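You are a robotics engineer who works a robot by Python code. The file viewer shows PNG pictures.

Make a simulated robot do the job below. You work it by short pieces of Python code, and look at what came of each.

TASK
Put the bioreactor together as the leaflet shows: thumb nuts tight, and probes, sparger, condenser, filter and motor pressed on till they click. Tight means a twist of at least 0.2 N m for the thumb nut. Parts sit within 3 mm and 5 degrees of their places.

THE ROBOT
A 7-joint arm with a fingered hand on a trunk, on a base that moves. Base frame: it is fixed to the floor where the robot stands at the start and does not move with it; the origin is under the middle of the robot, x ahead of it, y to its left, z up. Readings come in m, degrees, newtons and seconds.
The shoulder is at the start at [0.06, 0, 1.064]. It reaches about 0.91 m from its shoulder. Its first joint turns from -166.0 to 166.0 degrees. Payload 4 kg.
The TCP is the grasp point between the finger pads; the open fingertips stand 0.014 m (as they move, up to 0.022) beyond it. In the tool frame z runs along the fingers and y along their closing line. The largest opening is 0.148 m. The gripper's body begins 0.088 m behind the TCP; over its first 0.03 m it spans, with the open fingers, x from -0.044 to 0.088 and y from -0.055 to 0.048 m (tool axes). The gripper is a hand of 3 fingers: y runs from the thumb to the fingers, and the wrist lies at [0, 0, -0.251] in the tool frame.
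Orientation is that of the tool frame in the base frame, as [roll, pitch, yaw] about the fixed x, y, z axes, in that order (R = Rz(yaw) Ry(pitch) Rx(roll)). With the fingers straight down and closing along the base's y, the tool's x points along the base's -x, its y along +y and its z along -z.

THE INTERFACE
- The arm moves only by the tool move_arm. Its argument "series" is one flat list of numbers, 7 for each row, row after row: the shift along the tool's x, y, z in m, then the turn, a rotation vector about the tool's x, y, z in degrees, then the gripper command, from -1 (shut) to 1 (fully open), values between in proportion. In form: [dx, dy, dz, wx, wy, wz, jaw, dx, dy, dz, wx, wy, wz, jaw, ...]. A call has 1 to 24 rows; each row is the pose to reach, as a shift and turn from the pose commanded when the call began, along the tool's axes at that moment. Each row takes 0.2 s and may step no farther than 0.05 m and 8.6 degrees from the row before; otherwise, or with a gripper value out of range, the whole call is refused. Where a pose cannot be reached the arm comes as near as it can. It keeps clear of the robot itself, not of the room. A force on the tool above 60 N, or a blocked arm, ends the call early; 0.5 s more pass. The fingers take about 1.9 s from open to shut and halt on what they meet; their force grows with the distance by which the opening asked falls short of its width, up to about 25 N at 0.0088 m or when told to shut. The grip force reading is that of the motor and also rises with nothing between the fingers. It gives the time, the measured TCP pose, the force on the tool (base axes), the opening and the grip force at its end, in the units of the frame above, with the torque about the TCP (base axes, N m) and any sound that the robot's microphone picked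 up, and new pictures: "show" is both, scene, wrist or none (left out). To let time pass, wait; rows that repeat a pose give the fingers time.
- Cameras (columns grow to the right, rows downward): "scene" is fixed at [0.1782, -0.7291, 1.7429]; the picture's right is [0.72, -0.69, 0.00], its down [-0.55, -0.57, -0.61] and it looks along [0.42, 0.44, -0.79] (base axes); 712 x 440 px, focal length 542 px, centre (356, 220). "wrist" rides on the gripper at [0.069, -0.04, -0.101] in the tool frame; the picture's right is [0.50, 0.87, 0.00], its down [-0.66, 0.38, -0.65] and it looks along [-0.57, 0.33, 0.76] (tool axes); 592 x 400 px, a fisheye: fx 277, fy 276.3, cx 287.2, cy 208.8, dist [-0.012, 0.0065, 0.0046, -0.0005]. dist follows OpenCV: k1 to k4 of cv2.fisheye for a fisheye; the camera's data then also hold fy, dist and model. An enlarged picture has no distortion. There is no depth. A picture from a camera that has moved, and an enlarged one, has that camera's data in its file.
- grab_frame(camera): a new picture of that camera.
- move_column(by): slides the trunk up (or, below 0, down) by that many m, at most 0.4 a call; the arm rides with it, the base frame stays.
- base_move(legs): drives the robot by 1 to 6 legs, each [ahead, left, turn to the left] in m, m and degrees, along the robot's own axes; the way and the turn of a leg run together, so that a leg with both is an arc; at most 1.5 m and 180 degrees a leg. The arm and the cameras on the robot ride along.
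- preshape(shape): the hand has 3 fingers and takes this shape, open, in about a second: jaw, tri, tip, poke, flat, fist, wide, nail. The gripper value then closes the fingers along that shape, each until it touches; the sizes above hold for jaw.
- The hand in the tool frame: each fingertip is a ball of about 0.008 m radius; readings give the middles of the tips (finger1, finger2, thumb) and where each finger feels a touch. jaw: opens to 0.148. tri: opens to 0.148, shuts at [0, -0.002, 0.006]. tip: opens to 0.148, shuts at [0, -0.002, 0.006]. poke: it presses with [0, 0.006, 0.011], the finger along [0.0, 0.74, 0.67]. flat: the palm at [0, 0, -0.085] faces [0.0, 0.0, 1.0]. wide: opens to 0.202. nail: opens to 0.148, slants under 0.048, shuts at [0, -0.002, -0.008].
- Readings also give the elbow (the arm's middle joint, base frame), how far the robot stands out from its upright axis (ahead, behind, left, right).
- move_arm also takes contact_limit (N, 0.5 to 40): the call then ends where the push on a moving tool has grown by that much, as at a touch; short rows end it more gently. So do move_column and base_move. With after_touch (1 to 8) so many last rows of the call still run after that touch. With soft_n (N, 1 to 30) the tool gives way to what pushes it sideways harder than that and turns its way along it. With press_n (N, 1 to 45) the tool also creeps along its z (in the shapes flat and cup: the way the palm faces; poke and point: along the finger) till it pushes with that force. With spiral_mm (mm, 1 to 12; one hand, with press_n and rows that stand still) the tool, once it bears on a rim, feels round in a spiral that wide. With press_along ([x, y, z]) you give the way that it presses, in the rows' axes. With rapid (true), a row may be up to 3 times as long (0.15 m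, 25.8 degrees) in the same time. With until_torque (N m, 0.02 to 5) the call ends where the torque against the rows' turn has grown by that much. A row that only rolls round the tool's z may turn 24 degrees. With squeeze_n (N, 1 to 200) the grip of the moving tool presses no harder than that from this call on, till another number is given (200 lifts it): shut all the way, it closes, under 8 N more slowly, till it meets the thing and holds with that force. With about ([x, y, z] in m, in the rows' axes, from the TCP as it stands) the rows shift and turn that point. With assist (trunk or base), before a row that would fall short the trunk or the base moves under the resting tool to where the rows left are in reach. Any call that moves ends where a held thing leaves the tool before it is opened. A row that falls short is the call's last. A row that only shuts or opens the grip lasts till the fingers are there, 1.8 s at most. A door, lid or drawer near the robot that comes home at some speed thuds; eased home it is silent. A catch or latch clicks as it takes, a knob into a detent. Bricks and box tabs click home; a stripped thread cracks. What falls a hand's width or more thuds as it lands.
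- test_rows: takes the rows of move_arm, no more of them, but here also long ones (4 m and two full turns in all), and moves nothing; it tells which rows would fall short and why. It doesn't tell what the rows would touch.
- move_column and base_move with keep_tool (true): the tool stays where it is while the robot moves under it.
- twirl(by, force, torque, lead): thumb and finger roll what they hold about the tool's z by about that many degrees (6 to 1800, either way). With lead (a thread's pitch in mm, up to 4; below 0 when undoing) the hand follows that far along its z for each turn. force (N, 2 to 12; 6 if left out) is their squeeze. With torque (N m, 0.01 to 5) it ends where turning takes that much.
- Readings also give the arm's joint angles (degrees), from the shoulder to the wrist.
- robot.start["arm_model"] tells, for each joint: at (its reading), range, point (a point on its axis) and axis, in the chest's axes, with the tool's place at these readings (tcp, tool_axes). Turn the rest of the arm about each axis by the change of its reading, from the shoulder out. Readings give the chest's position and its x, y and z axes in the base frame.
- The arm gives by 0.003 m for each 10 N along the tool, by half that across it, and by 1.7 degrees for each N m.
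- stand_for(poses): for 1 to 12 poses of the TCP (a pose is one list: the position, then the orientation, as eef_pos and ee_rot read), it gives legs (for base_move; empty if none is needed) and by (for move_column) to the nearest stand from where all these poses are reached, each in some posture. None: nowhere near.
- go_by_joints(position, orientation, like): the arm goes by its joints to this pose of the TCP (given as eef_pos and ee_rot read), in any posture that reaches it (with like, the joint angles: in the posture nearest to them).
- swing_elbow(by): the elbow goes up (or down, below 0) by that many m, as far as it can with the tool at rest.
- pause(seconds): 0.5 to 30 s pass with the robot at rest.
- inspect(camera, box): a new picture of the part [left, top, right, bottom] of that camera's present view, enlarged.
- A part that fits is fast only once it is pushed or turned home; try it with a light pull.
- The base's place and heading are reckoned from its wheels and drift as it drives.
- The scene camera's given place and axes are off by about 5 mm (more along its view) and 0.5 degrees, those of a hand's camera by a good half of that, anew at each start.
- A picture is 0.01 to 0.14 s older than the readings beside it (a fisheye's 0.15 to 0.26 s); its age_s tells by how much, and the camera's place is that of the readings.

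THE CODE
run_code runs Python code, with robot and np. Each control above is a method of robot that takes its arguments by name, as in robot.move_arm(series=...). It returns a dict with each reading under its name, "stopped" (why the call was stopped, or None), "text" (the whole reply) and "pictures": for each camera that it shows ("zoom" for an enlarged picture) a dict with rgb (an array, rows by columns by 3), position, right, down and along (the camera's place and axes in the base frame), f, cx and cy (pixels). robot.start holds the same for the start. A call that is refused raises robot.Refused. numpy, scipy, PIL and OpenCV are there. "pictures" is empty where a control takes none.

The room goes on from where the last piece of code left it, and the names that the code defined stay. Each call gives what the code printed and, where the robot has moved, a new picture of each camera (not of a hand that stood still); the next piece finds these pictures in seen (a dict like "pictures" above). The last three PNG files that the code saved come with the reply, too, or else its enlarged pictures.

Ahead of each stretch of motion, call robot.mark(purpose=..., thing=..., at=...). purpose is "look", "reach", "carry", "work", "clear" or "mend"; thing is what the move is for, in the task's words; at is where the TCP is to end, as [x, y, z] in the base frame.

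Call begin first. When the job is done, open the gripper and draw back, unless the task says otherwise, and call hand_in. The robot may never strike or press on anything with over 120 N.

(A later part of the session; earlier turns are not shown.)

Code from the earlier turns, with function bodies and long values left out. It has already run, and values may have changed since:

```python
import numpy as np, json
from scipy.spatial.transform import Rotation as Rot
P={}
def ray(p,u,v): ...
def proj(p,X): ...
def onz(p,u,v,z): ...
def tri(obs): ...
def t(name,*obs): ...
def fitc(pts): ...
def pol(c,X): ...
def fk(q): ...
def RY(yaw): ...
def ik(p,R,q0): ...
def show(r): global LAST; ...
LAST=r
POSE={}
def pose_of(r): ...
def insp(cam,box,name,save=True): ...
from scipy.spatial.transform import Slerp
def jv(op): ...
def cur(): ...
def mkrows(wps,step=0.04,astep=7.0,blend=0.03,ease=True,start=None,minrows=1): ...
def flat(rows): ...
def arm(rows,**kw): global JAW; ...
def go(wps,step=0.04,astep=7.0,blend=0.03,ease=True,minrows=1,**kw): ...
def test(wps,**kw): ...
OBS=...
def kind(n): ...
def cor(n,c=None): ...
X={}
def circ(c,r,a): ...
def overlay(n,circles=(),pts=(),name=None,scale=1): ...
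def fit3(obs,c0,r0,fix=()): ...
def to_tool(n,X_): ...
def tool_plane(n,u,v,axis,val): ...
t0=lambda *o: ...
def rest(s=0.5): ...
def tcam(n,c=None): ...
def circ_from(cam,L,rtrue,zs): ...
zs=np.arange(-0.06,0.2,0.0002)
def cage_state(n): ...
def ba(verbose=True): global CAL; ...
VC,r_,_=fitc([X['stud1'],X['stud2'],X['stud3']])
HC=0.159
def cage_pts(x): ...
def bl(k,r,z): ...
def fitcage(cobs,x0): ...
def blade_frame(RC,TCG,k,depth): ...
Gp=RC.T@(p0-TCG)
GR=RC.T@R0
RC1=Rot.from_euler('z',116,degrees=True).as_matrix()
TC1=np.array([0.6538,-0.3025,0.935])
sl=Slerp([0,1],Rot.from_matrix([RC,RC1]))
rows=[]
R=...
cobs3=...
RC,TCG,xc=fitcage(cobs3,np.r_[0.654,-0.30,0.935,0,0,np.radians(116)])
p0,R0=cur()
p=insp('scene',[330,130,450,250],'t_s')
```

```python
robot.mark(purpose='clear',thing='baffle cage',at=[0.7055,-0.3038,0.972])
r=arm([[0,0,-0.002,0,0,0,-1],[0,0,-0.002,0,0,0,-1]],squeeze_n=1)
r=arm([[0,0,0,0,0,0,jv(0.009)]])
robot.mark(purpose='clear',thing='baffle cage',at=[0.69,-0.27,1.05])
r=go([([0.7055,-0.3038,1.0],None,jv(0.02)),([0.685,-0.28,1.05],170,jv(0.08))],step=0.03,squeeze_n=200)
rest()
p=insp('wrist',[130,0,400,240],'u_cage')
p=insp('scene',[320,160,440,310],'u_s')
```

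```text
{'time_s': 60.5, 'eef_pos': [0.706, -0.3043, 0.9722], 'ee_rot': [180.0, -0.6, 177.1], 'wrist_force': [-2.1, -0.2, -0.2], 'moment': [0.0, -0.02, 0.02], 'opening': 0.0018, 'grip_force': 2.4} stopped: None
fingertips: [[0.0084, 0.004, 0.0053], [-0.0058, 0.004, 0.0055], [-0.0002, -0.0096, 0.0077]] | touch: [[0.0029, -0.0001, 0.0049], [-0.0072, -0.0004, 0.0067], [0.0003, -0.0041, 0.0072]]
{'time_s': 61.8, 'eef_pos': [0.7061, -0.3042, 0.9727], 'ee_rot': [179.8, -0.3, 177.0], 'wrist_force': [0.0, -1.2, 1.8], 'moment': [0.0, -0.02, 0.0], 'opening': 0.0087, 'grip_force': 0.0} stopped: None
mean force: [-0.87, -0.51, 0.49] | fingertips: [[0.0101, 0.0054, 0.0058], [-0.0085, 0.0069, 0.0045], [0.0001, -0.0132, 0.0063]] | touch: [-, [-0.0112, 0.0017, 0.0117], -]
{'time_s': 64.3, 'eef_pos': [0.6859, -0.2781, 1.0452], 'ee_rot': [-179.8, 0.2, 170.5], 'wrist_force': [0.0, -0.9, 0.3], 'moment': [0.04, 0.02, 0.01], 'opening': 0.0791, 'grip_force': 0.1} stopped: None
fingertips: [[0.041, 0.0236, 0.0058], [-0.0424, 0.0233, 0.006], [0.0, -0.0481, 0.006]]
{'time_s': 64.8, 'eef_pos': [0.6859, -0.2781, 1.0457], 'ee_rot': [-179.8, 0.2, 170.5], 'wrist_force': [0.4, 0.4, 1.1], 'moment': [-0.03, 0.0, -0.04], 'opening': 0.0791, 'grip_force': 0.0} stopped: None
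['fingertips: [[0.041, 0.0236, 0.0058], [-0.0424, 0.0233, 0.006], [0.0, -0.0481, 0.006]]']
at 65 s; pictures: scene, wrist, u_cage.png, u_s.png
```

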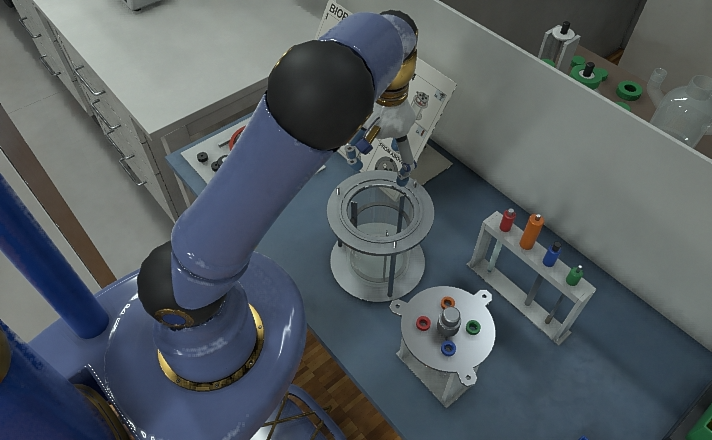

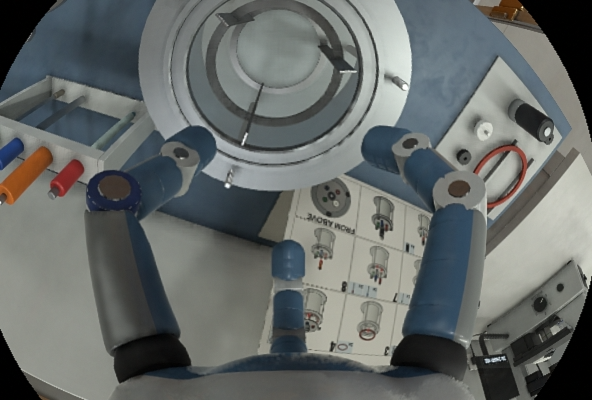

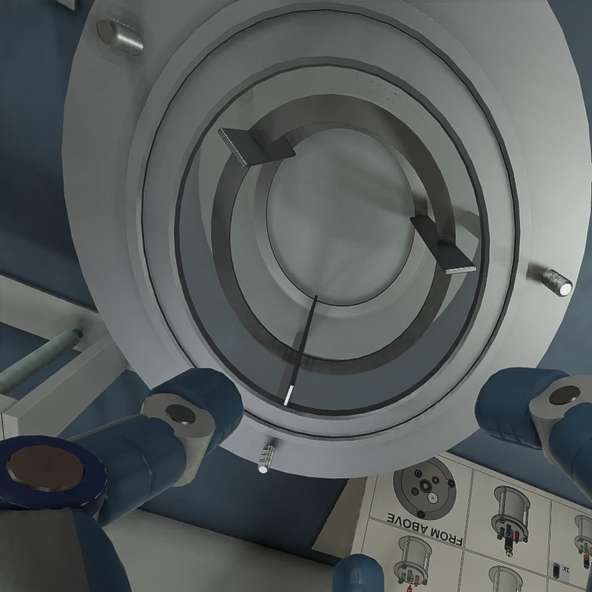

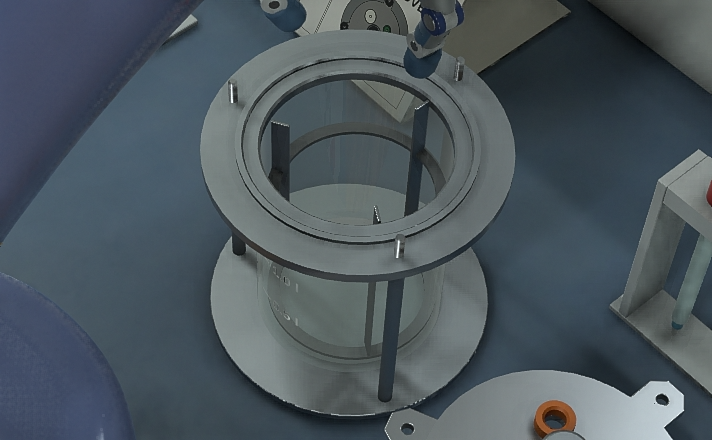

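```python
OBS['stud1']+=[('u_cage',566,289),('o_cage',510,229)]
OBS['stud2']+=[('u_cage',263,469),('r_cage',323,351)]
OBS['stud3']+=[('u_cage',106,31),('r_cage',131,20)]
ba(['stud1','stud2','stud3'])
VC,r_,_=fitc([X['stud1'],X['stud2'],X['stud3']]);print(VC,r_,[pol(VC,X[k]) for k in ('stud1','stud2','stud3')])
cobs4=[('u_cage',bl(2,.06,HC),286,404),('u_cage',bl(2,.048,HC),292,386),('u_cage',bl(2,.048,0.001),316,296),('u_cage',bl(0,.048,0.001),411,217),('u_cage',bl(1,.048,0.001),295,154),('u_cage',bl(1,.048,HC),244,165),('u_cage',bl(1,.06,HC),220,129),('u_cage',bl(0,.048,HC),445,272),('u_cage',bl(0,.06,HC),475,269),
('u_s',bl(0,.06,HC),272,123),('u_s',bl(0,.048,HC),289,126),('u_s',bl(1,.06,HC),380,221),('u_s',bl(1,.048,HC),375,206),('u_s',bl(2,.06,HC),429,101),('u_s',bl(2,.048,HC),416,108)]
RC,TCG,xc=fitcage(cobs4,np.r_[0.654,-0.30,0.79,0,0,np.radians(116)])
print('flange',fit3({'u_cage':[(62,150),(365,479),(592,170),(500,415),(100,315)],'u_s':[(200,150),(515,150),(358,273),(358,30)]},[0.654,-0.302,0.957],0.1))
overlay('u_cage',circles=[([*VC,0.956],0.0625),([*VC,0.956],0.073),([*VC,0.956],0.1)])
p=insp('wrist',[435,60,570,215],'u_tray')
p=insp('scene',[345,165,420,215],'u_groove')
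```

```text
stud1 [ 0.6207 -0.2205  0.9761] [0.8 1.3 1.9]
stud2 [ 0.7406 -0.3078  0.9767] [1.1 1.2 1.9]
stud3 [ 0.611  -0.3799  0.9753] [0.8 1.1 1.7]
cal mm [-0.2 -1.8 -1.9  6.1  1.   1.7  4.5 -5.8] deg [ 0.31  0.01 -0.02  0.08 -0.15 -0.38  0.1 ] tool [ 0.0022 -0.0015 -0.0002]
big []
[ 0.6528 -0.3025] 0.08799213774037885 [(np.float64(0.088), np.float64(111.4)), (np.float64(0.088), np.float64(-3.5)), (np.float64(0.088), np.float64(-118.3))]
res [-2.1  0.9 -0.5 -1.7  0.6 -1.7 -1.1  0.8  0.3  0.1  0.5  0.7 -0.9  0.4
 -0.6 -0.2 -0.7 -0.6 -1.1 -2.  -0.6 -0.  -1.4 -0.1 -0.4 -0.5 -0.8 -0.5
 -1.3  1.5]
base [ 0.6548 -0.3024  0.7955] axis [ 0.0017 -0.0002  1.    ] tilt 0.09813993079786706
0 [ 0.631  -0.2542  0.9546] bottom [ 0.628  -0.2488  0.7956] ang 116.51800516852792
1 [ 0.6253 -0.3475  0.9546] bottom [ 0.6217 -0.3525  0.7956] ang -123.48192245760409
2 [ 0.709  -0.3058  0.9545] bottom [ 0.7147 -0.3061  0.7954] ang -3.481951916538679
flange (array([ 0.6535, -0.3016,  0.9585,  0.1001]), np.float64(2.4))
at 65 s; pictures: ov_u_cage.png, u_tray.png, u_groove.png
```

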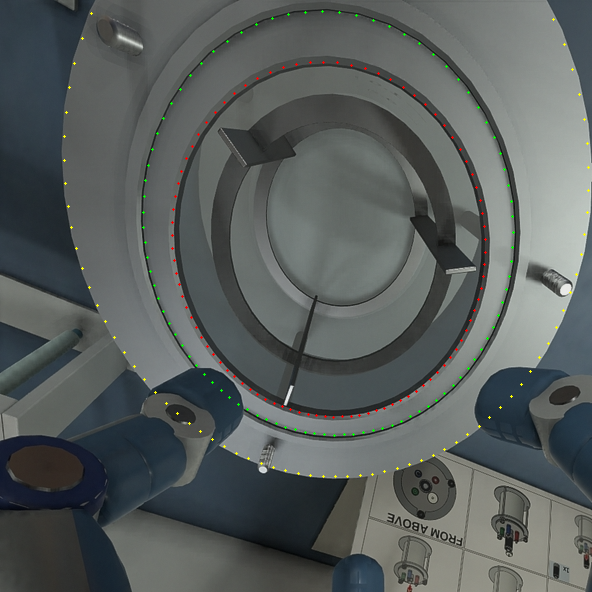

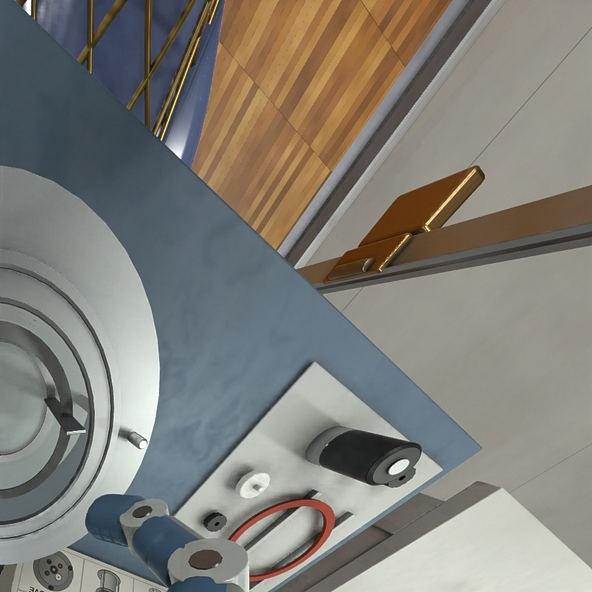

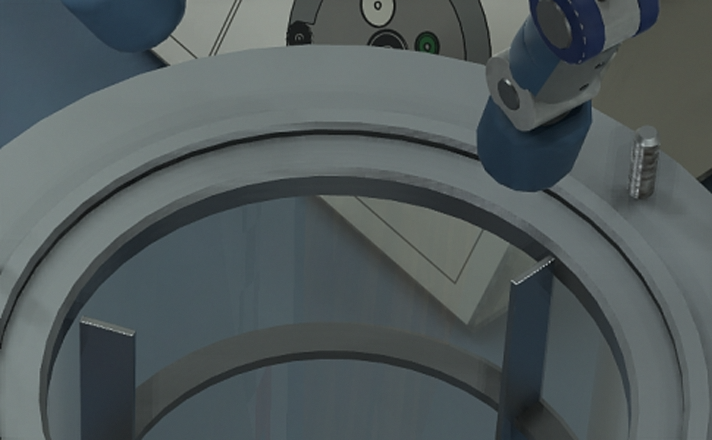

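```python
g=cor('gask')
for z in (0.797,0.80,0.803):
    print(z,fitc([onz(g,u,v,z) for u,v in [(130,235),(345,84),(526,200),(320,357),(190,140),(470,120)]]),fitc([onz(g,u,v,z) for u,v in [(158,235),(345,99),(499,205),(320,340)]]))
print('bars',[onz(g,u,v,0.795) for u,v in [(58,234),(418,45),(537,157),(185,352)]])
robot.mark(purpose='reach',thing='gasket',at=[0.68,0.145,0.86])
r=show(robot.preshape(shape='wide'));JAW=1.0;print(r['fingertips'])
def jw(op): return float(np.clip(op/0.202*2-1,-1,1))
r=go([([0.68,-0.06,1.03],190,jw(0.18)),([0.68,0.135,0.92],206,jw(0.17)),([0.68,0.145,0.86],206,None)],blend=0.06)
rest()
p=insp('wrist',[150,10,430,290],'v_gask')
p=insp('scene',[190,90,330,200],'v_s')
```

```text
0.797 (array([0.6805, 0.1458]), np.float64(0.07142673646360713), np.float64(0.0012832410715092751)) (array([0.6809, 0.1464]), np.float64(0.06274814622921465), np.float64(0.0005190324239668642))
0.8 (array([0.679, 0.143]), np.float64(0.07119974013833875), np.float64(0.001279162892637506)) (array([0.6793, 0.1436]), np.float64(0.0625487307257683), np.float64(0.0005173829232506533))
0.803 (array([0.6774, 0.1402]), np.float64(0.0709727438130724), np.float64(0.0012750847137668608)) (array([0.6777, 0.1409]), np.float64(0.06234931522232538), np.float64(0.0005157334225296129))
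bars [array([0.6039, 0.2087, 0.795 ]), array([0.7636, 0.2004, 0.795 ]), array([0.7577, 0.1205, 0.795 ]), array([0.6026, 0.1278, 0.795 ])]
{'time_s': 65.7, 'eef_pos': [0.6859, -0.2781, 1.0457], 'ee_rot': [-179.8, 0.2, 170.5], 'wrist_force': [0.3, -1.3, -0.1], 'moment': [-0.01, 0.0, -0.02], 'opening': 0.1848, 'grip_force': 0.0} stopped: None
[[0.0955, 0.0538, -0.0107], [-0.0949, 0.055, -0.0107], [0.0001, -0.1059, -0.0116]]
{'time_s': 67.8, 'eef_pos': [0.6791, -0.0586, 1.0233], 'ee_rot': [179.8, 0.1, -170.0], 'wrist_force': [-0.1, -0.6, -0.4], 'moment': [0.0, 0.05, -0.01], 'opening': 0.178, 'grip_force': 0.0} stopped: None
fingertips: [[0.084, 0.0492, -0.0041], [-0.0837, 0.0488, -0.0047], [0.0004, -0.0967, -0.0041]] | out of reach, approached as far as the arm can: row 7 (row 7: joint 1 at its end (1 is at the shoulder); short by 0.034 m and 3.0 degrees)
{'time_s': 68.3, 'eef_pos': [0.6794, -0.0588, 1.0244], 'ee_rot': [179.7, 0.1, -170.0], 'wrist_force': [0.9, -0.4, 0.4], 'moment': [0.01, -0.04, 0.01], 'opening': 0.178, 'grip_force': 0.0} stopped: None
['fingertips: [[0.084, 0.0492, -0.0041], [-0.0837, 0.0488, -0.0047], [0.0004, -0.0967, -0.0041]]']
at 68 s; pictures: scene, wrist, v_gask.png, v_s.png
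```

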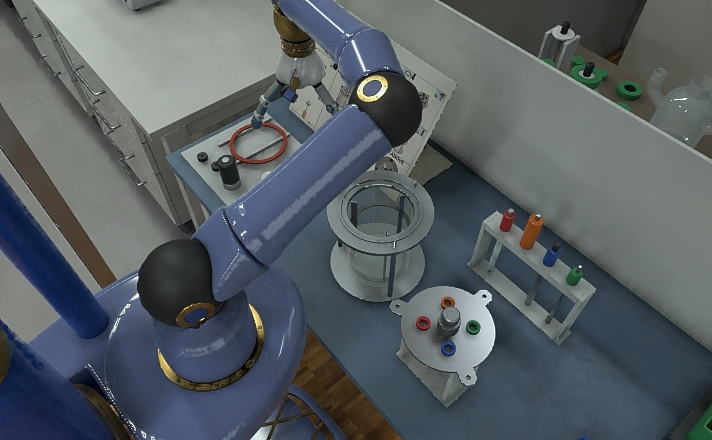

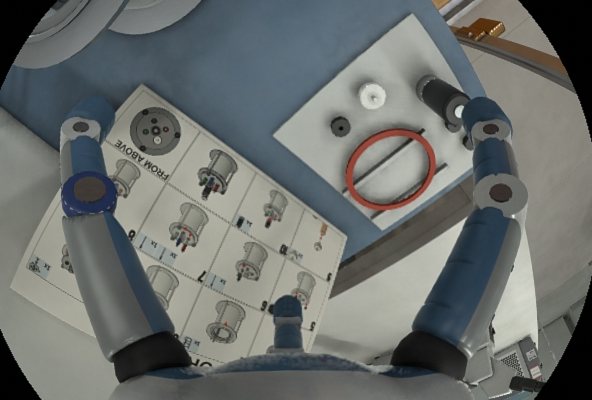

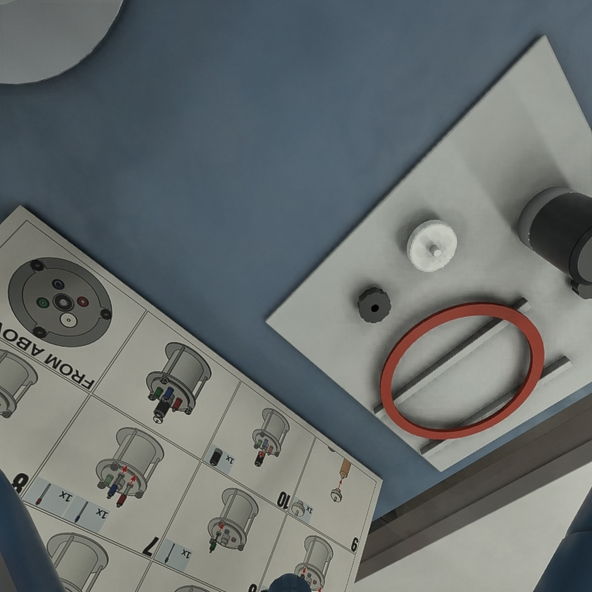

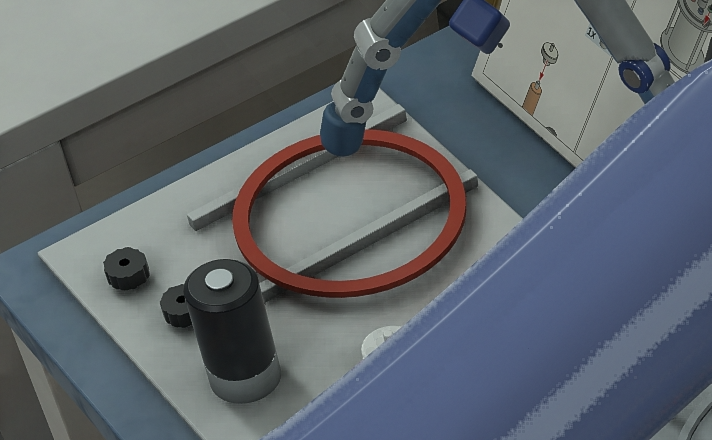

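```python
print(LAST['joint angles'],LAST['elbow'],LAST['chest position'])
test([([0.68,0.135,0.92],206,None),([0.68,0.145,0.80],206,None)])
p=insp('wrist',[120,95,250,205],'v_leaf')
p=insp('wrist',[240,180,345,300],'v_leaf2')
p=insp('wrist',[320,60,480,230],'v_tray')
```

```text
[-163.8, -65.8, -92.2, 95.3, -66.1, 85.6, -22.2] [0.5798, -0.37, 1.2854] [0.2115, -0.3187, 1.1482]
10 would fall short: row 1, 2, 3, 4, 5, 6, 7, 8, 9, 10 (row 1: joint 1 at its end (1 is at the shoulder); short by 0.019 m and 2.0 degrees; another posture of the arm reaches the last pose; with assist the robot looks for a place from which the rows are in reach)
fingertips at the last pose, as now bent (base frame): [[0.583, 0.151, 0.803], [0.735, 0.224, 0.802], [0.723, 0.057, 0.803]]
at 68 s; pictures: scene, wrist, v_leaf.png, v_leaf2.png, v_tray.png
```

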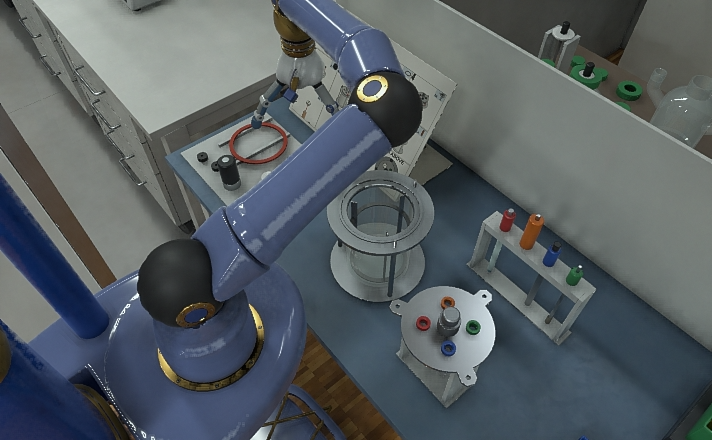

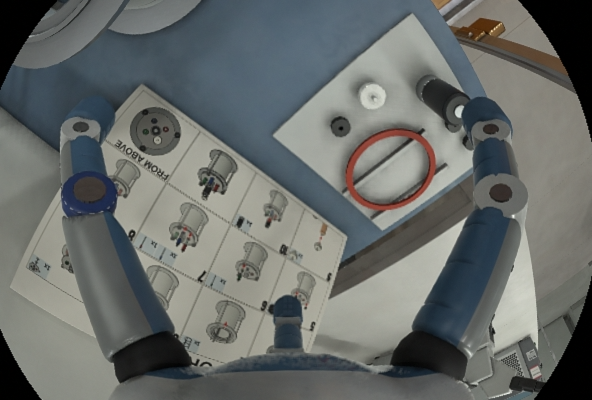

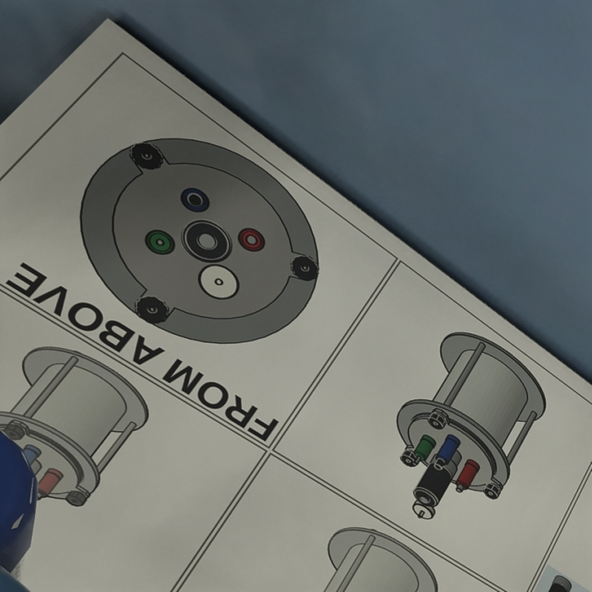

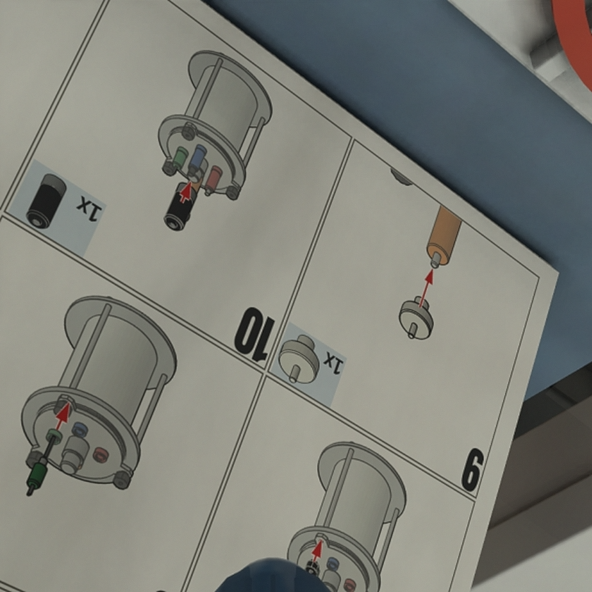

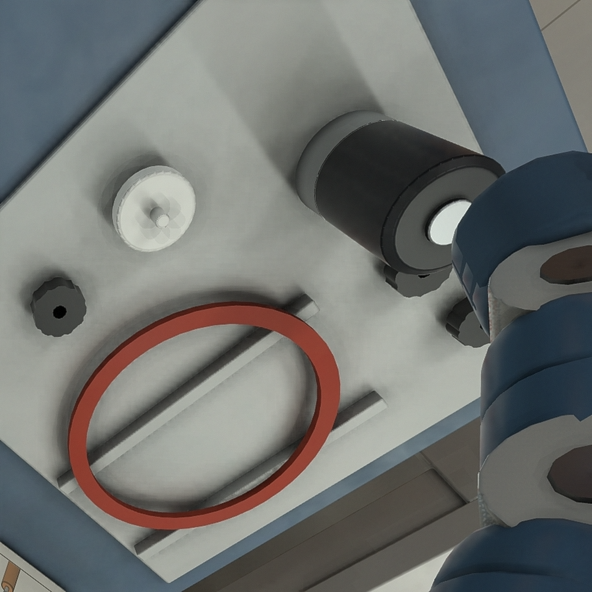

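```python
CH=np.array(LAST['chest position']);q0=np.array(LAST['joint angles'])
print(fk(q0)[0]+CH)
for tgt,yw in (([0.68,0.135,0.93],206),([0.68,0.135,0.93],86)):
  for seed in ([-52,60,-13,61,16,50,-79],[-30,65,-60,61,50,70,-100],[-70,65,30,61,-30,60,-30]):
    q1,e=ik(np.array(tgt)-CH,RY(yw),np.array(seed,float));print(yw,q1.round(0),round(e,1))
    dev=[];
    for s in np.linspace(0,1,9):
        p,R,pts=fk(q0+(q1-q0)*s);dev.append(np.r_[p+CH,np.degrees(np.arccos(-R[2,2]))])
    print(np.array(dev).round(2).tolist())
```

```text
[ 0.679  -0.0594  1.0256]
206 [-55.  59. -14.  59.  14.  64. -75.] 0.0
code56:8: RuntimeWarning: invalid value encountered in arccos
  p,R,pts=fk(q0+(q1-q0)*s);dev.append(np.r_[p+CH,np.degrees(np.arccos(-R[2,2]))])
[[0.68, -0.06, 1.03, 0.24], [0.72, -0.1, 1.18, 13.89], [0.7, -0.11, 1.31, 25.84], [0.66, -0.08, 1.39, 34.4], [0.62, -0.01, 1.41, 38.11], [0.61, 0.07, 1.35, 36.09], [0.63, 0.13, 1.24, 28.37], [0.66, 0.15, 1.09, 15.88], [0.68, 0.13, 0.93, nan]]
206 [-70.  67. -50.  59.  48.  72. -90.] 0.0
[[0.68, -0.06, 1.03, 0.24], [0.7, -0.1, 1.16, 8.34], [0.68, -0.11, 1.27, 16.24], [0.64, -0.09, 1.34, 22.46], [0.61, -0.03, 1.37, 25.71], [0.6, 0.05, 1.33, 25.06], [0.61, 0.12, 1.23, 20.22], [0.65, 0.15, 1.09, 11.56], [0.68, 0.13, 0.93, nan]]
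206 [-35.  61.  28.  59. -27.  66. -55.] 0.0
[[0.68, -0.06, 1.03, 0.24], [0.73, -0.1, 1.21, 20.17], [0.7, -0.12, 1.37, 37.07], [0.65, -0.08, 1.46, 48.84], [0.61, 0.01, 1.46, 53.44], [0.61, 0.1, 1.37, 49.81], [0.64, 0.15, 1.22, 38.48], [0.67, 0.16, 1.06, 21.2], [0.68, 0.14, 0.93, nan]]
86 [-64.  63. -35.  59.  33.  67.  36.] 0.0
[[0.68, -0.06, 1.03, 0.24], [0.71, -0.1, 1.16, 10.81], [0.69, -0.11, 1.28, 20.47], [0.65, -0.08, 1.36, 27.66], [0.62, -0.02, 1.38, 31.03], [0.61, 0.06, 1.34, 29.74], [0.62, 0.12, 1.24, 23.63], [0.65, 0.15, 1.09, 13.34], [0.68, 0.13, 0.93, nan]]
86 [-74.  73. -64.  59.  61.  78.  26.] 0.0
[[0.68, -0.06, 1.03, 0.24], [0.7, -0.1, 1.15, 6.13], [0.67, -0.12, 1.26, 12.53], [0.64, -0.09, 1.33, 18.03], [0.6, -0.03, 1.35, 21.33], [0.59, 0.05, 1.32, 21.37], [0.61, 0.12, 1.23, 17.66], [0.64, 0.15, 1.09, 10.3], [0.68, 0.13, 0.93, nan]]
86 [-46.  58.   4.  59.  -4.  63.  54.] 0.0
[[0.68, -0.06, 1.03, 0.24], [0.72, -0.1, 1.19, 16.6], [0.7, -0.11, 1.33, 30.65], [0.66, -0.08, 1.42, 40.55], [0.62, -0.01, 1.43, 44.64], [0.61, 0.08, 1.36, 41.97], [0.64, 0.14, 1.24, 32.76], [0.67, 0.15, 1.08, 18.22], [0.68, 0.13, 0.93, nan]]
at 68 s; pictures: none, as the robot has not moved
```

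```python
robot.mark(purpose='reach',thing='gasket',at=[0.68,0.143,0.92])
try:
    r=robot.go_by_joints(position=[0.68,0.143,0.92],orientation=[180,0,-154],like=[-66,65,-40,59,40,70,-86]);show(r);print(r['text'])
    rest()
    p=insp('wrist',[170,20,410,260],'w2_gask');P['x_gask']=P.pop('w2_gask');POSE['x_gask']=POSE.pop('w2_gask')
except robot.Refused as e: print('refused',e)
```

```text
{'time_s': 72.7, 'eef_pos': [0.6809, 0.1442, 0.9192], 'ee_rot': [-179.9, 0.0, -153.9], 'wrist_force': [0.1, -0.4, 0.4], 'moment': [0.03, 0.03, -0.01], 'opening': 0.1781, 'grip_force': 0.0} stopped: None
time_s: 72.7
eef_pos: [0.6809, 0.1442, 0.9192]
ee_rot: [-179.9, 0.0, -153.9]
wrist_force: [0.1, -0.4, 0.4]
moment: [0.03, 0.03, -0.01]
opening: 0.1781
grip_force: 0.0
shape: wide
fingertips: [[0.084, 0.0492, -0.0041], [-0.0837, 0.0488, -0.0047], [0.0004, -0.0967, -0.0041]]
joint angles: [-64.5, 65.3, -36.6, 55.8, 35.5, 68.4, -83.5]
elbow: [0.4288, -0.0444, 1.2609]
trunk travel left (down, up): [-0.583, 0.007]
robot x, y, heading: [0.207, -0.3219, -0.3]
stands out: [0.534, 0.346, 0.555, 0.31]
chest position: [0.2115, -0.3186, 1.1485]
chest axes: [[1.0, 0.0005, -0.0001], [-0.0005, 1.0, -0.0002], [0.0001, 0.0002, 1.0]]
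{'time_s': 73.2, 'eef_pos': [0.6809, 0.1443, 0.9195], 'ee_rot': [-179.9, 0.0, -153.9], 'wrist_force': [-0.1, -0.2, 0.4], 'moment': [-0.01, 0.04, 0.01], 'opening': 0.1781, 'grip_force': 0.0} stopped: None
['fingertips: [[0.084, 0.0492, -0.0041], [-0.0837, 0.0488, -0.0047], [0.0004, -0.0967, -0.0041]]']
at 73 s; pictures: scene, wrist, w2_gask.png
```

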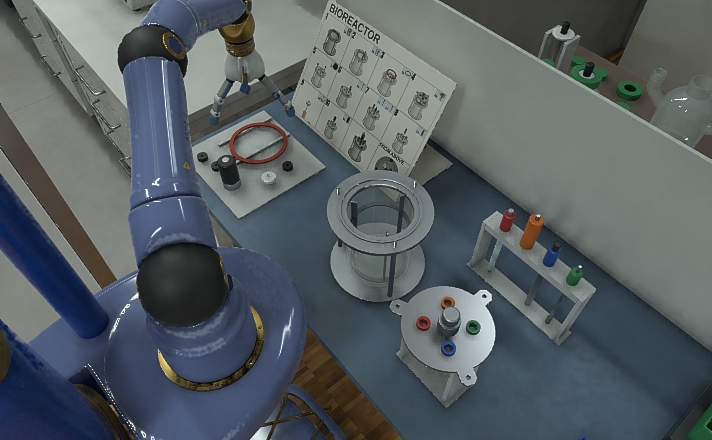

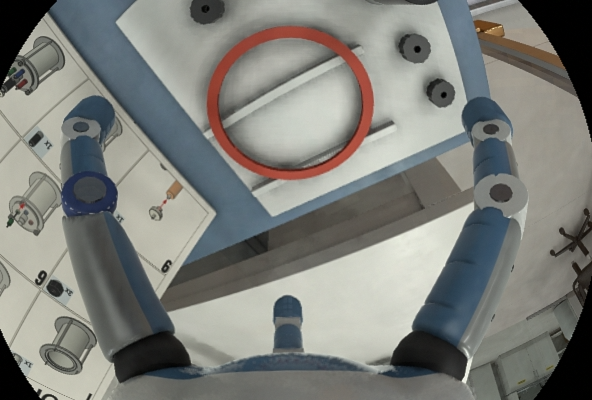

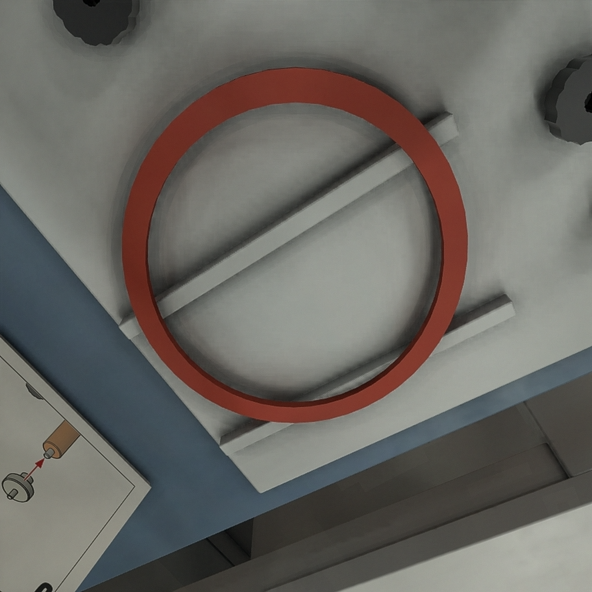

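```python
p=insp('wrist',[370,15,480,125],'x_nuts');p=insp('wrist',[170,0,250,60],'x_nutC')
o={'x_gask':[(122,255),(468,245),(295,422),(180,380),(420,367),(295,69)],'v_tray':[(68,440),(165,530),(340,390),(290,484)],'gask':[(130,235),(345,84),(526,200),(190,140),(470,120)]}
print('outer',fit3(o,[0.68,0.143,0.80],0.0715))
o={'x_gask':[(147,255),(444,245),(295,102),(295,407),(190,143),(400,143)],'v_tray':[(86,440),(170,515),(322,390),(235,324)],'gask':[(158,235),(345,99),(499,205),(320,340)]}
print('inner',fit3(o,[0.68,0.143,0.80],0.0625))
c,_=fit3(o,[0.68,0.143,0.80],0.0625)
for th in (0.004,0.005,0.006):
    print(th,fit3({'gask':[(320,367),(345,110)][:1]},[c[0],c[1],c[2]-th],0.0715,fix=(0,1,3)))
print('tool frame',circ_from(tcam('x_gask'),[(147,255),(444,245),(295,102),(295,407),(190,143),(400,143)],c[3],zs))
print('tray',tri([(cor('x_gask'),261,492),(cor('v_tray'),170,583),(cor('gask'),368,3)]))
print('bar',tri([(cor('x_gask'),513,311),(cor('v_tray'),386,405),(cor('gask'),53,230)]))
```

```text
outer (array([0.6782, 0.1451, 0.7985, 0.072 ]), np.float64(6.1))
inner (array([0.6776, 0.1442, 0.8001, 0.0623]), np.float64(5.5))
0.004 (array([0.6776, 0.1442, 0.7957, 0.0715]), np.float64(0.0))
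0.005 (array([0.6776, 0.1442, 0.7957, 0.0715]), np.float64(0.0))
0.006 (array([0.6776, 0.1442, 0.7957, 0.0715]), np.float64(0.0))
tool frame (array([0.0025, 0.0026]), np.float64(0.1208), np.float64(0.0007), [np.float64(-109.8), np.float64(46.1), np.float64(-30.5)])
tray (array([0.7672, 0.2414, 0.7879]), [1.5, 0.9, 2.1])
bar (array([0.6039, 0.2118, 0.7949]), [0.5, 0.4, 0.2])
at 73 s; pictures: x_nuts.png, x_nutC.png
```

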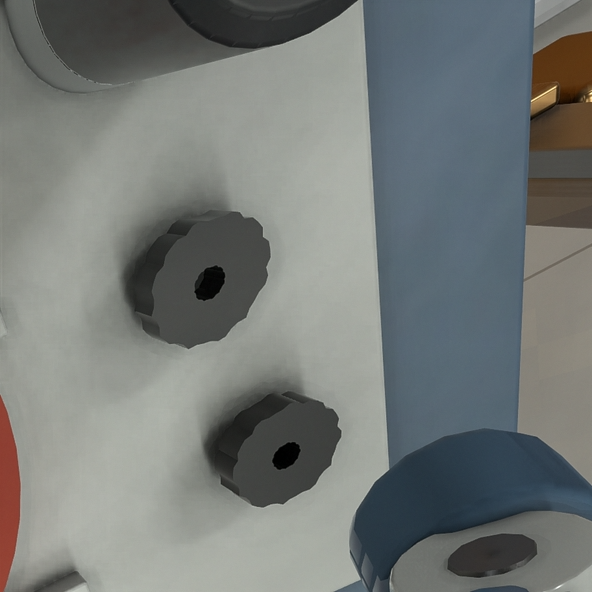

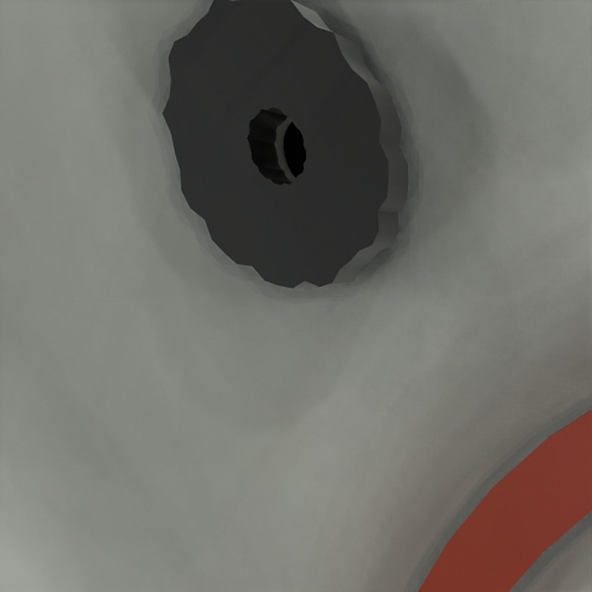

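```python
OBS['nutA']+=[('x_nuts',286,455)];OBS['nutB']+=[('x_nuts',209,283)];OBS['nutC']+=[('x_nutC',277,146),('v_tray',60,312)];OBS['filter']+=[('v_tray',164,221)]
robot.mark(purpose='reach',thing='gasket',at=[0.6775,0.145,0.8032])
r=go([([0.6775,0.1452,0.82],206,jw(0.16))],step=0.035)
print(r['fingertips'])
r=go([([0.6775,0.1452,0.8030],206,None)],step=0.01,contact_limit=4)
rest()
p=insp('wrist',[90,60,490,360],'y_gask')
p=insp('scene',[200,95,320,190],'y_s')
```

```text
{'time_s': 74.7, 'eef_pos': [0.677, 0.1447, 0.8193], 'ee_rot': [-179.9, 0.1, -154.0], 'wrist_force': [-0.3, 0.0, 0.0], 'moment': [0.04, -0.02, 0.01], 'opening': 0.1557, 'grip_force': 0.1} stopped: None
fingertips: [[0.0739, 0.0432, 0.0025], [-0.0748, 0.0433, 0.0032], [-0.0008, -0.0872, 0.0031]]
[[0.0739, 0.0432, 0.0025], [-0.0748, 0.0433, 0.0032], [-0.0008, -0.0872, 0.0031]]
{'time_s': 76.0, 'eef_pos': [0.6772, 0.1442, 0.8033], 'ee_rot': [179.6, -0.2, -154.1], 'wrist_force': [-0.1, 0.2, 0.2], 'moment': [-0.03, -0.02, 0.0], 'opening': 0.1548, 'grip_force': 0.2} stopped: None
fingertips: [[0.0761, 0.0438, 0.0025], [-0.0756, 0.044, 0.0026], [-0.0001, -0.0879, 0.0019]]
{'time_s': 76.5, 'eef_pos': [0.6775, 0.1441, 0.8035], 'ee_rot': [179.6, -0.2, -154.1], 'wrist_force': [-0.1, 0.3, 0.2], 'moment': [-0.01, 0.01, 0.0], 'opening': 0.1548, 'grip_force': 0.0} stopped: None
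['fingertips: [[0.0761, 0.0438, 0.0025], [-0.0756, 0.044, 0.0026], [-0.0001, -0.0879, 0.0019]]']
at 77 s; pictures: scene, wrist, y_gask.png, y_s.png
```

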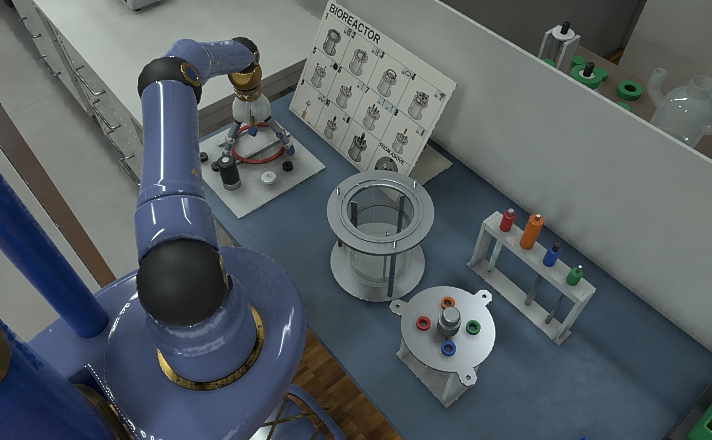

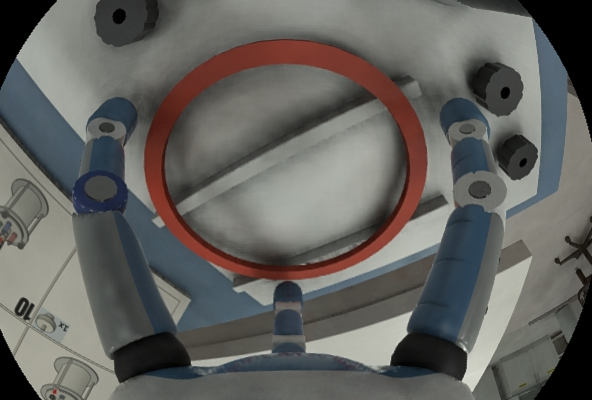

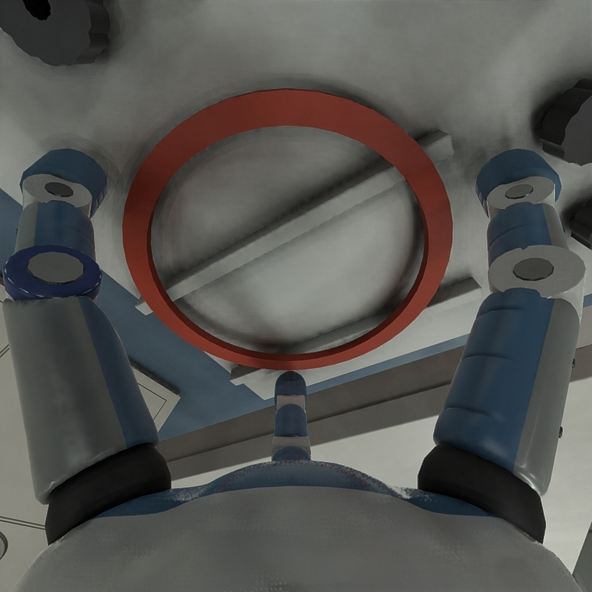

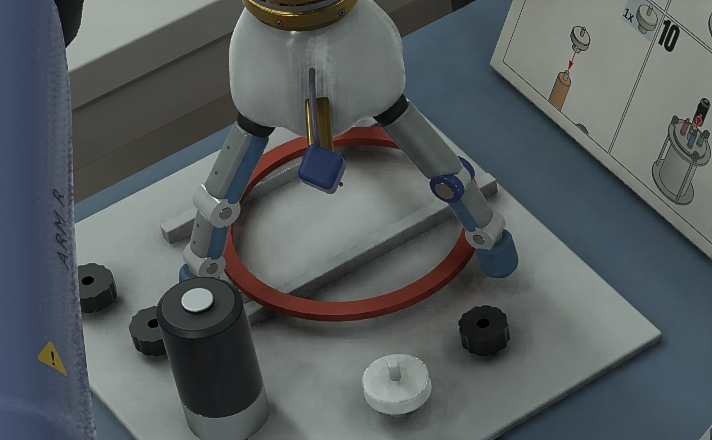

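```python
print('top face in tool',circ_from(tcam('y_gask'),[(150,235),(427,235),(288,126),(290,359),(200,150),(380,153)],0.0623,zs))
robot.mark(purpose='reach',thing='gasket',at=[0.6775,0.145,0.8032])
r=arm([[0,0,0,0,0,0,-1]],squeeze_n=7)
rest()
p=insp('wrist',[90,60,490,360],'z_gask')
```

```text
top face in tool (array([-0.0001,  0.    ]), np.float64(0.0062), np.float64(0.0004), [np.float64(-99.1), np.float64(39.1), np.float64(-30.1)])
{'time_s': 78.2, 'eef_pos': [0.6757, 0.1438, 0.8034], 'ee_rot': [179.7, 0.0, -153.9], 'wrist_force': [-0.4, -0.3, 1.0], 'moment': [0.04, -0.02, -0.01], 'opening': 0.139, 'grip_force': 7.4} stopped: None
mean force: [0.29, 0.03, 0.04] | fingertips: [[0.0627, 0.0368, 0.0066], [-0.0725, 0.0408, 0.0045], [0.0014, -0.0764, 0.0056]] | touch: [[0.057, 0.0344, 0.007], [-0.0656, 0.0372, 0.0033], [0.0004, -0.07, 0.005]]
{'time_s': 78.7, 'eef_pos': [0.6756, 0.1439, 0.8032], 'ee_rot': [179.6, -0.2, -154.0], 'wrist_force': [0.6, 0.3, 0.5], 'moment': [0.05, -0.01, 0.02], 'opening': 0.1381, 'grip_force': 7.4} stopped: None
['fingertips: [[0.0627, 0.0368, 0.0066], [-0.0725, 0.0408, 0.0045], [0.0014, -0.0764, 0.0056]]', 'touch: [[0.0574, 0.0352, 0.007], [-0.0661, 0.0372, 0.0032], [0.0006, -0.0694, 0.0038]]']
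at 79 s; pictures: scene, wrist, z_gask.png
```

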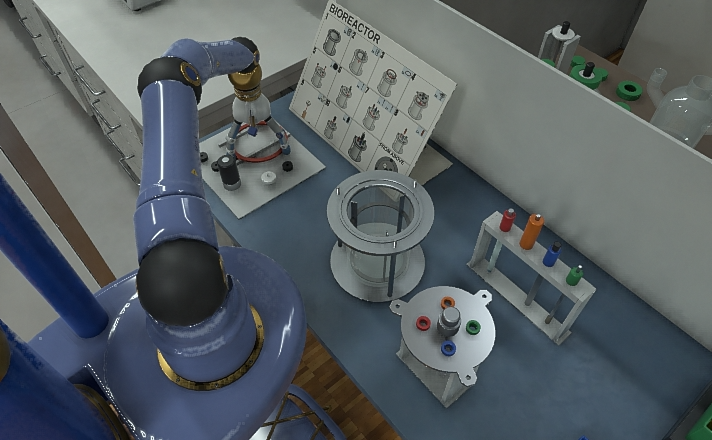

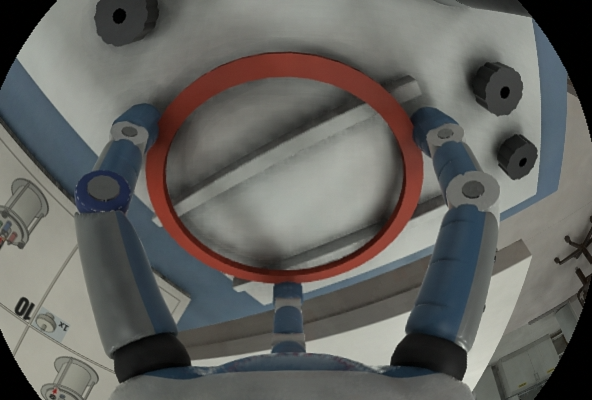

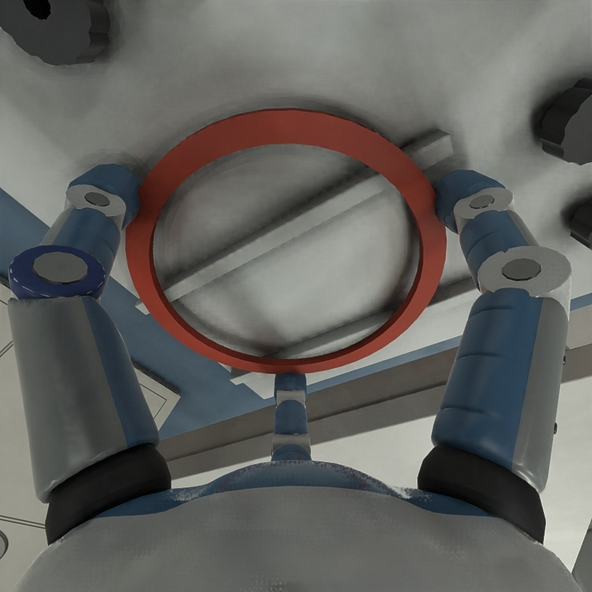

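```python
robot.mark(purpose='carry',thing='gasket',at=[0.676,0.14,0.83])
r=go([([0.6757,0.1438,0.83],None,None)],step=0.015)
rest(0.7)
p=insp('wrist',[90,60,490,360],'z_gask2')
p=insp('scene',[200,85,320,180],'z_s')
```

```text
{'time_s': 79.8, 'eef_pos': [0.6766, 0.1442, 0.8317], 'ee_rot': [179.6, -0.2, -154.0], 'wrist_force': [-0.2, 0.0, 0.1], 'moment': [-0.01, -0.03, -0.02], 'opening': 0.1382, 'grip_force': 6.9} stopped: None
fingertips: [[0.0627, 0.0368, 0.0066], [-0.0725, 0.0408, 0.0045], [0.0014, -0.0764, 0.0056]] | touch: [[0.0563, 0.035, 0.0069], [-0.0663, 0.0388, 0.0029], [0.0001, -0.0697, 0.0041]]
{'time_s': 80.5, 'eef_pos': [0.6766, 0.1441, 0.8314], 'ee_rot': [179.7, -0.2, -154.0], 'wrist_force': [-0.3, 0.5, 0.2], 'moment': [0.0, 0.01, 0.03], 'opening': 0.1382, 'grip_force': 7.2} stopped: None
['fingertips: [[0.0627, 0.0368, 0.0066], [-0.0725, 0.0408, 0.0045], [0.0014, -0.0764, 0.0056]]', 'touch: [[0.0572, 0.0354, 0.0073], [-0.0654, 0.0388, 0.003], [0.0001, -0.0702, 0.0033]]']
at 81 s; pictures: scene, wrist, z_gask2.png, z_s.png
```

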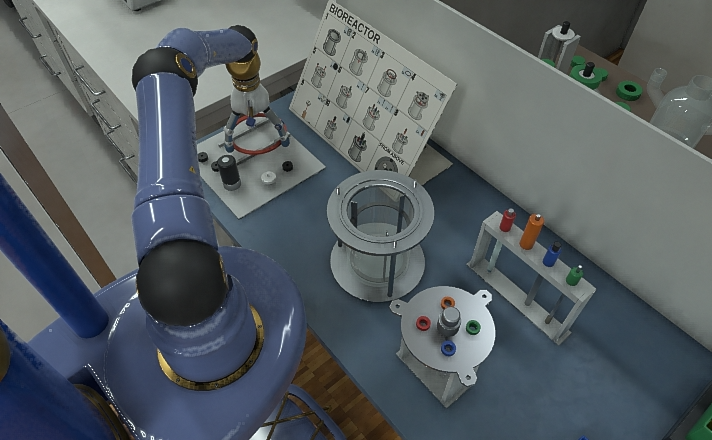

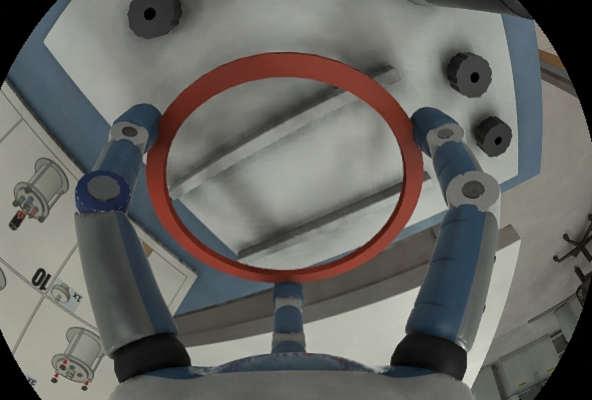

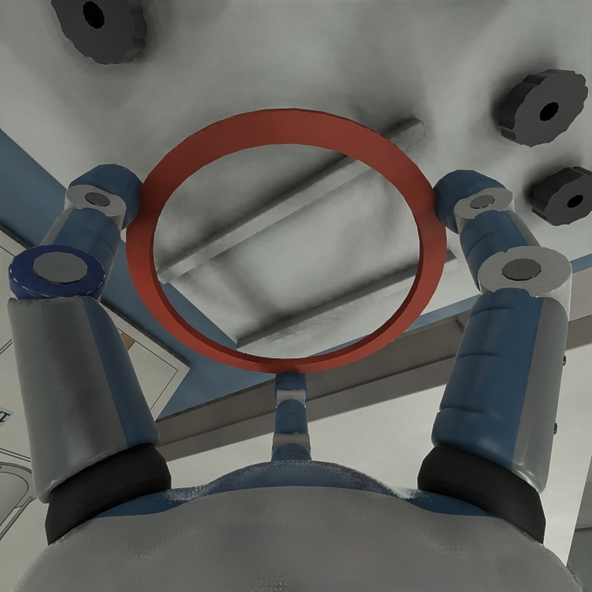

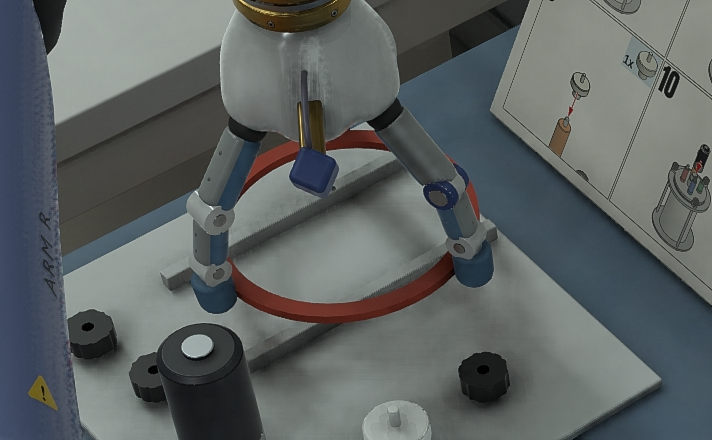

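```python
gc=circ_from(tcam('z_gask2'),[(153,245),(421,245),(288,144),(290,362),(200,169),(380,172)],0.0623,zs);print(gc)
GO=np.array([-0.005,0.0012,0.0])
tgt=np.r_[VC,0.988]-RY(206)@GO
wps=[([0.676,0.12,0.90],None,None),([0.665,-0.05,1.01],None,None),([tgt[0],tgt[1],1.008],206,None),(tgt,None,None)]
test(wps,step=0.035)
robot.mark(purpose='carry',thing='gasket',at=list(tgt))
r=go(wps,step=0.035,blend=0.05);print(r['joint angles'])
rest()
p=insp('wrist',[90,30,490,330],'aa_gask')
p=insp('scene',[320,150,440,260],'aa_s')
```

```text
(array([-0.0052,  0.0024]), np.float64(0.008), np.float64(0.0004), [np.float64(-99.6), np.float64(39.4), np.float64(-29.6)])
18 every row is in reach
fingertips at the last pose, as now bent (base frame): [[0.576, -0.299, 0.981], [0.695, -0.237, 0.983], [0.681, -0.373, 0.982]]
{'time_s': 84.5, 'eef_pos': [0.6486, -0.3047, 0.9895], 'ee_rot': [179.8, 0.1, -154.0], 'wrist_force': [-0.4, 0.6, 0.0], 'moment': [0.0, 0.01, 0.0], 'opening': 0.1397, 'grip_force': 7.2} stopped: None
fingertips: [[0.0617, 0.0377, 0.0072], [-0.0717, 0.0434, 0.0046], [0.0007, -0.0736, 0.0068]] | touch: [[0.0565, 0.0359, 0.0076], [-0.0664, 0.0406, 0.003], [0.0012, -0.0694, 0.0055]]
[-44.0, 24.5, -49.5, 121.2, 26.6, 45.4, -138.2]
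{'time_s': 85.0, 'eef_pos': [0.6485, -0.3046, 0.9895], 'ee_rot': [179.9, 0.2, -154.0], 'wrist_force': [-0.9, -0.7, 0.3], 'moment': [0.01, -0.03, -0.03], 'opening': 0.1394, 'grip_force': 7.3} stopped: None
['fingertips: [[0.0617, 0.0377, 0.0072], [-0.0717, 0.0434, 0.0046], [0.0007, -0.0736, 0.0068]]', 'touch: [[0.0572, 0.0363, 0.0075], [-0.0655, 0.0416, 0.003], [-0.0005, -0.0688, 0.0049]]']
at 85 s; pictures: scene, wrist, aa_gask.png, aa_s.png
```

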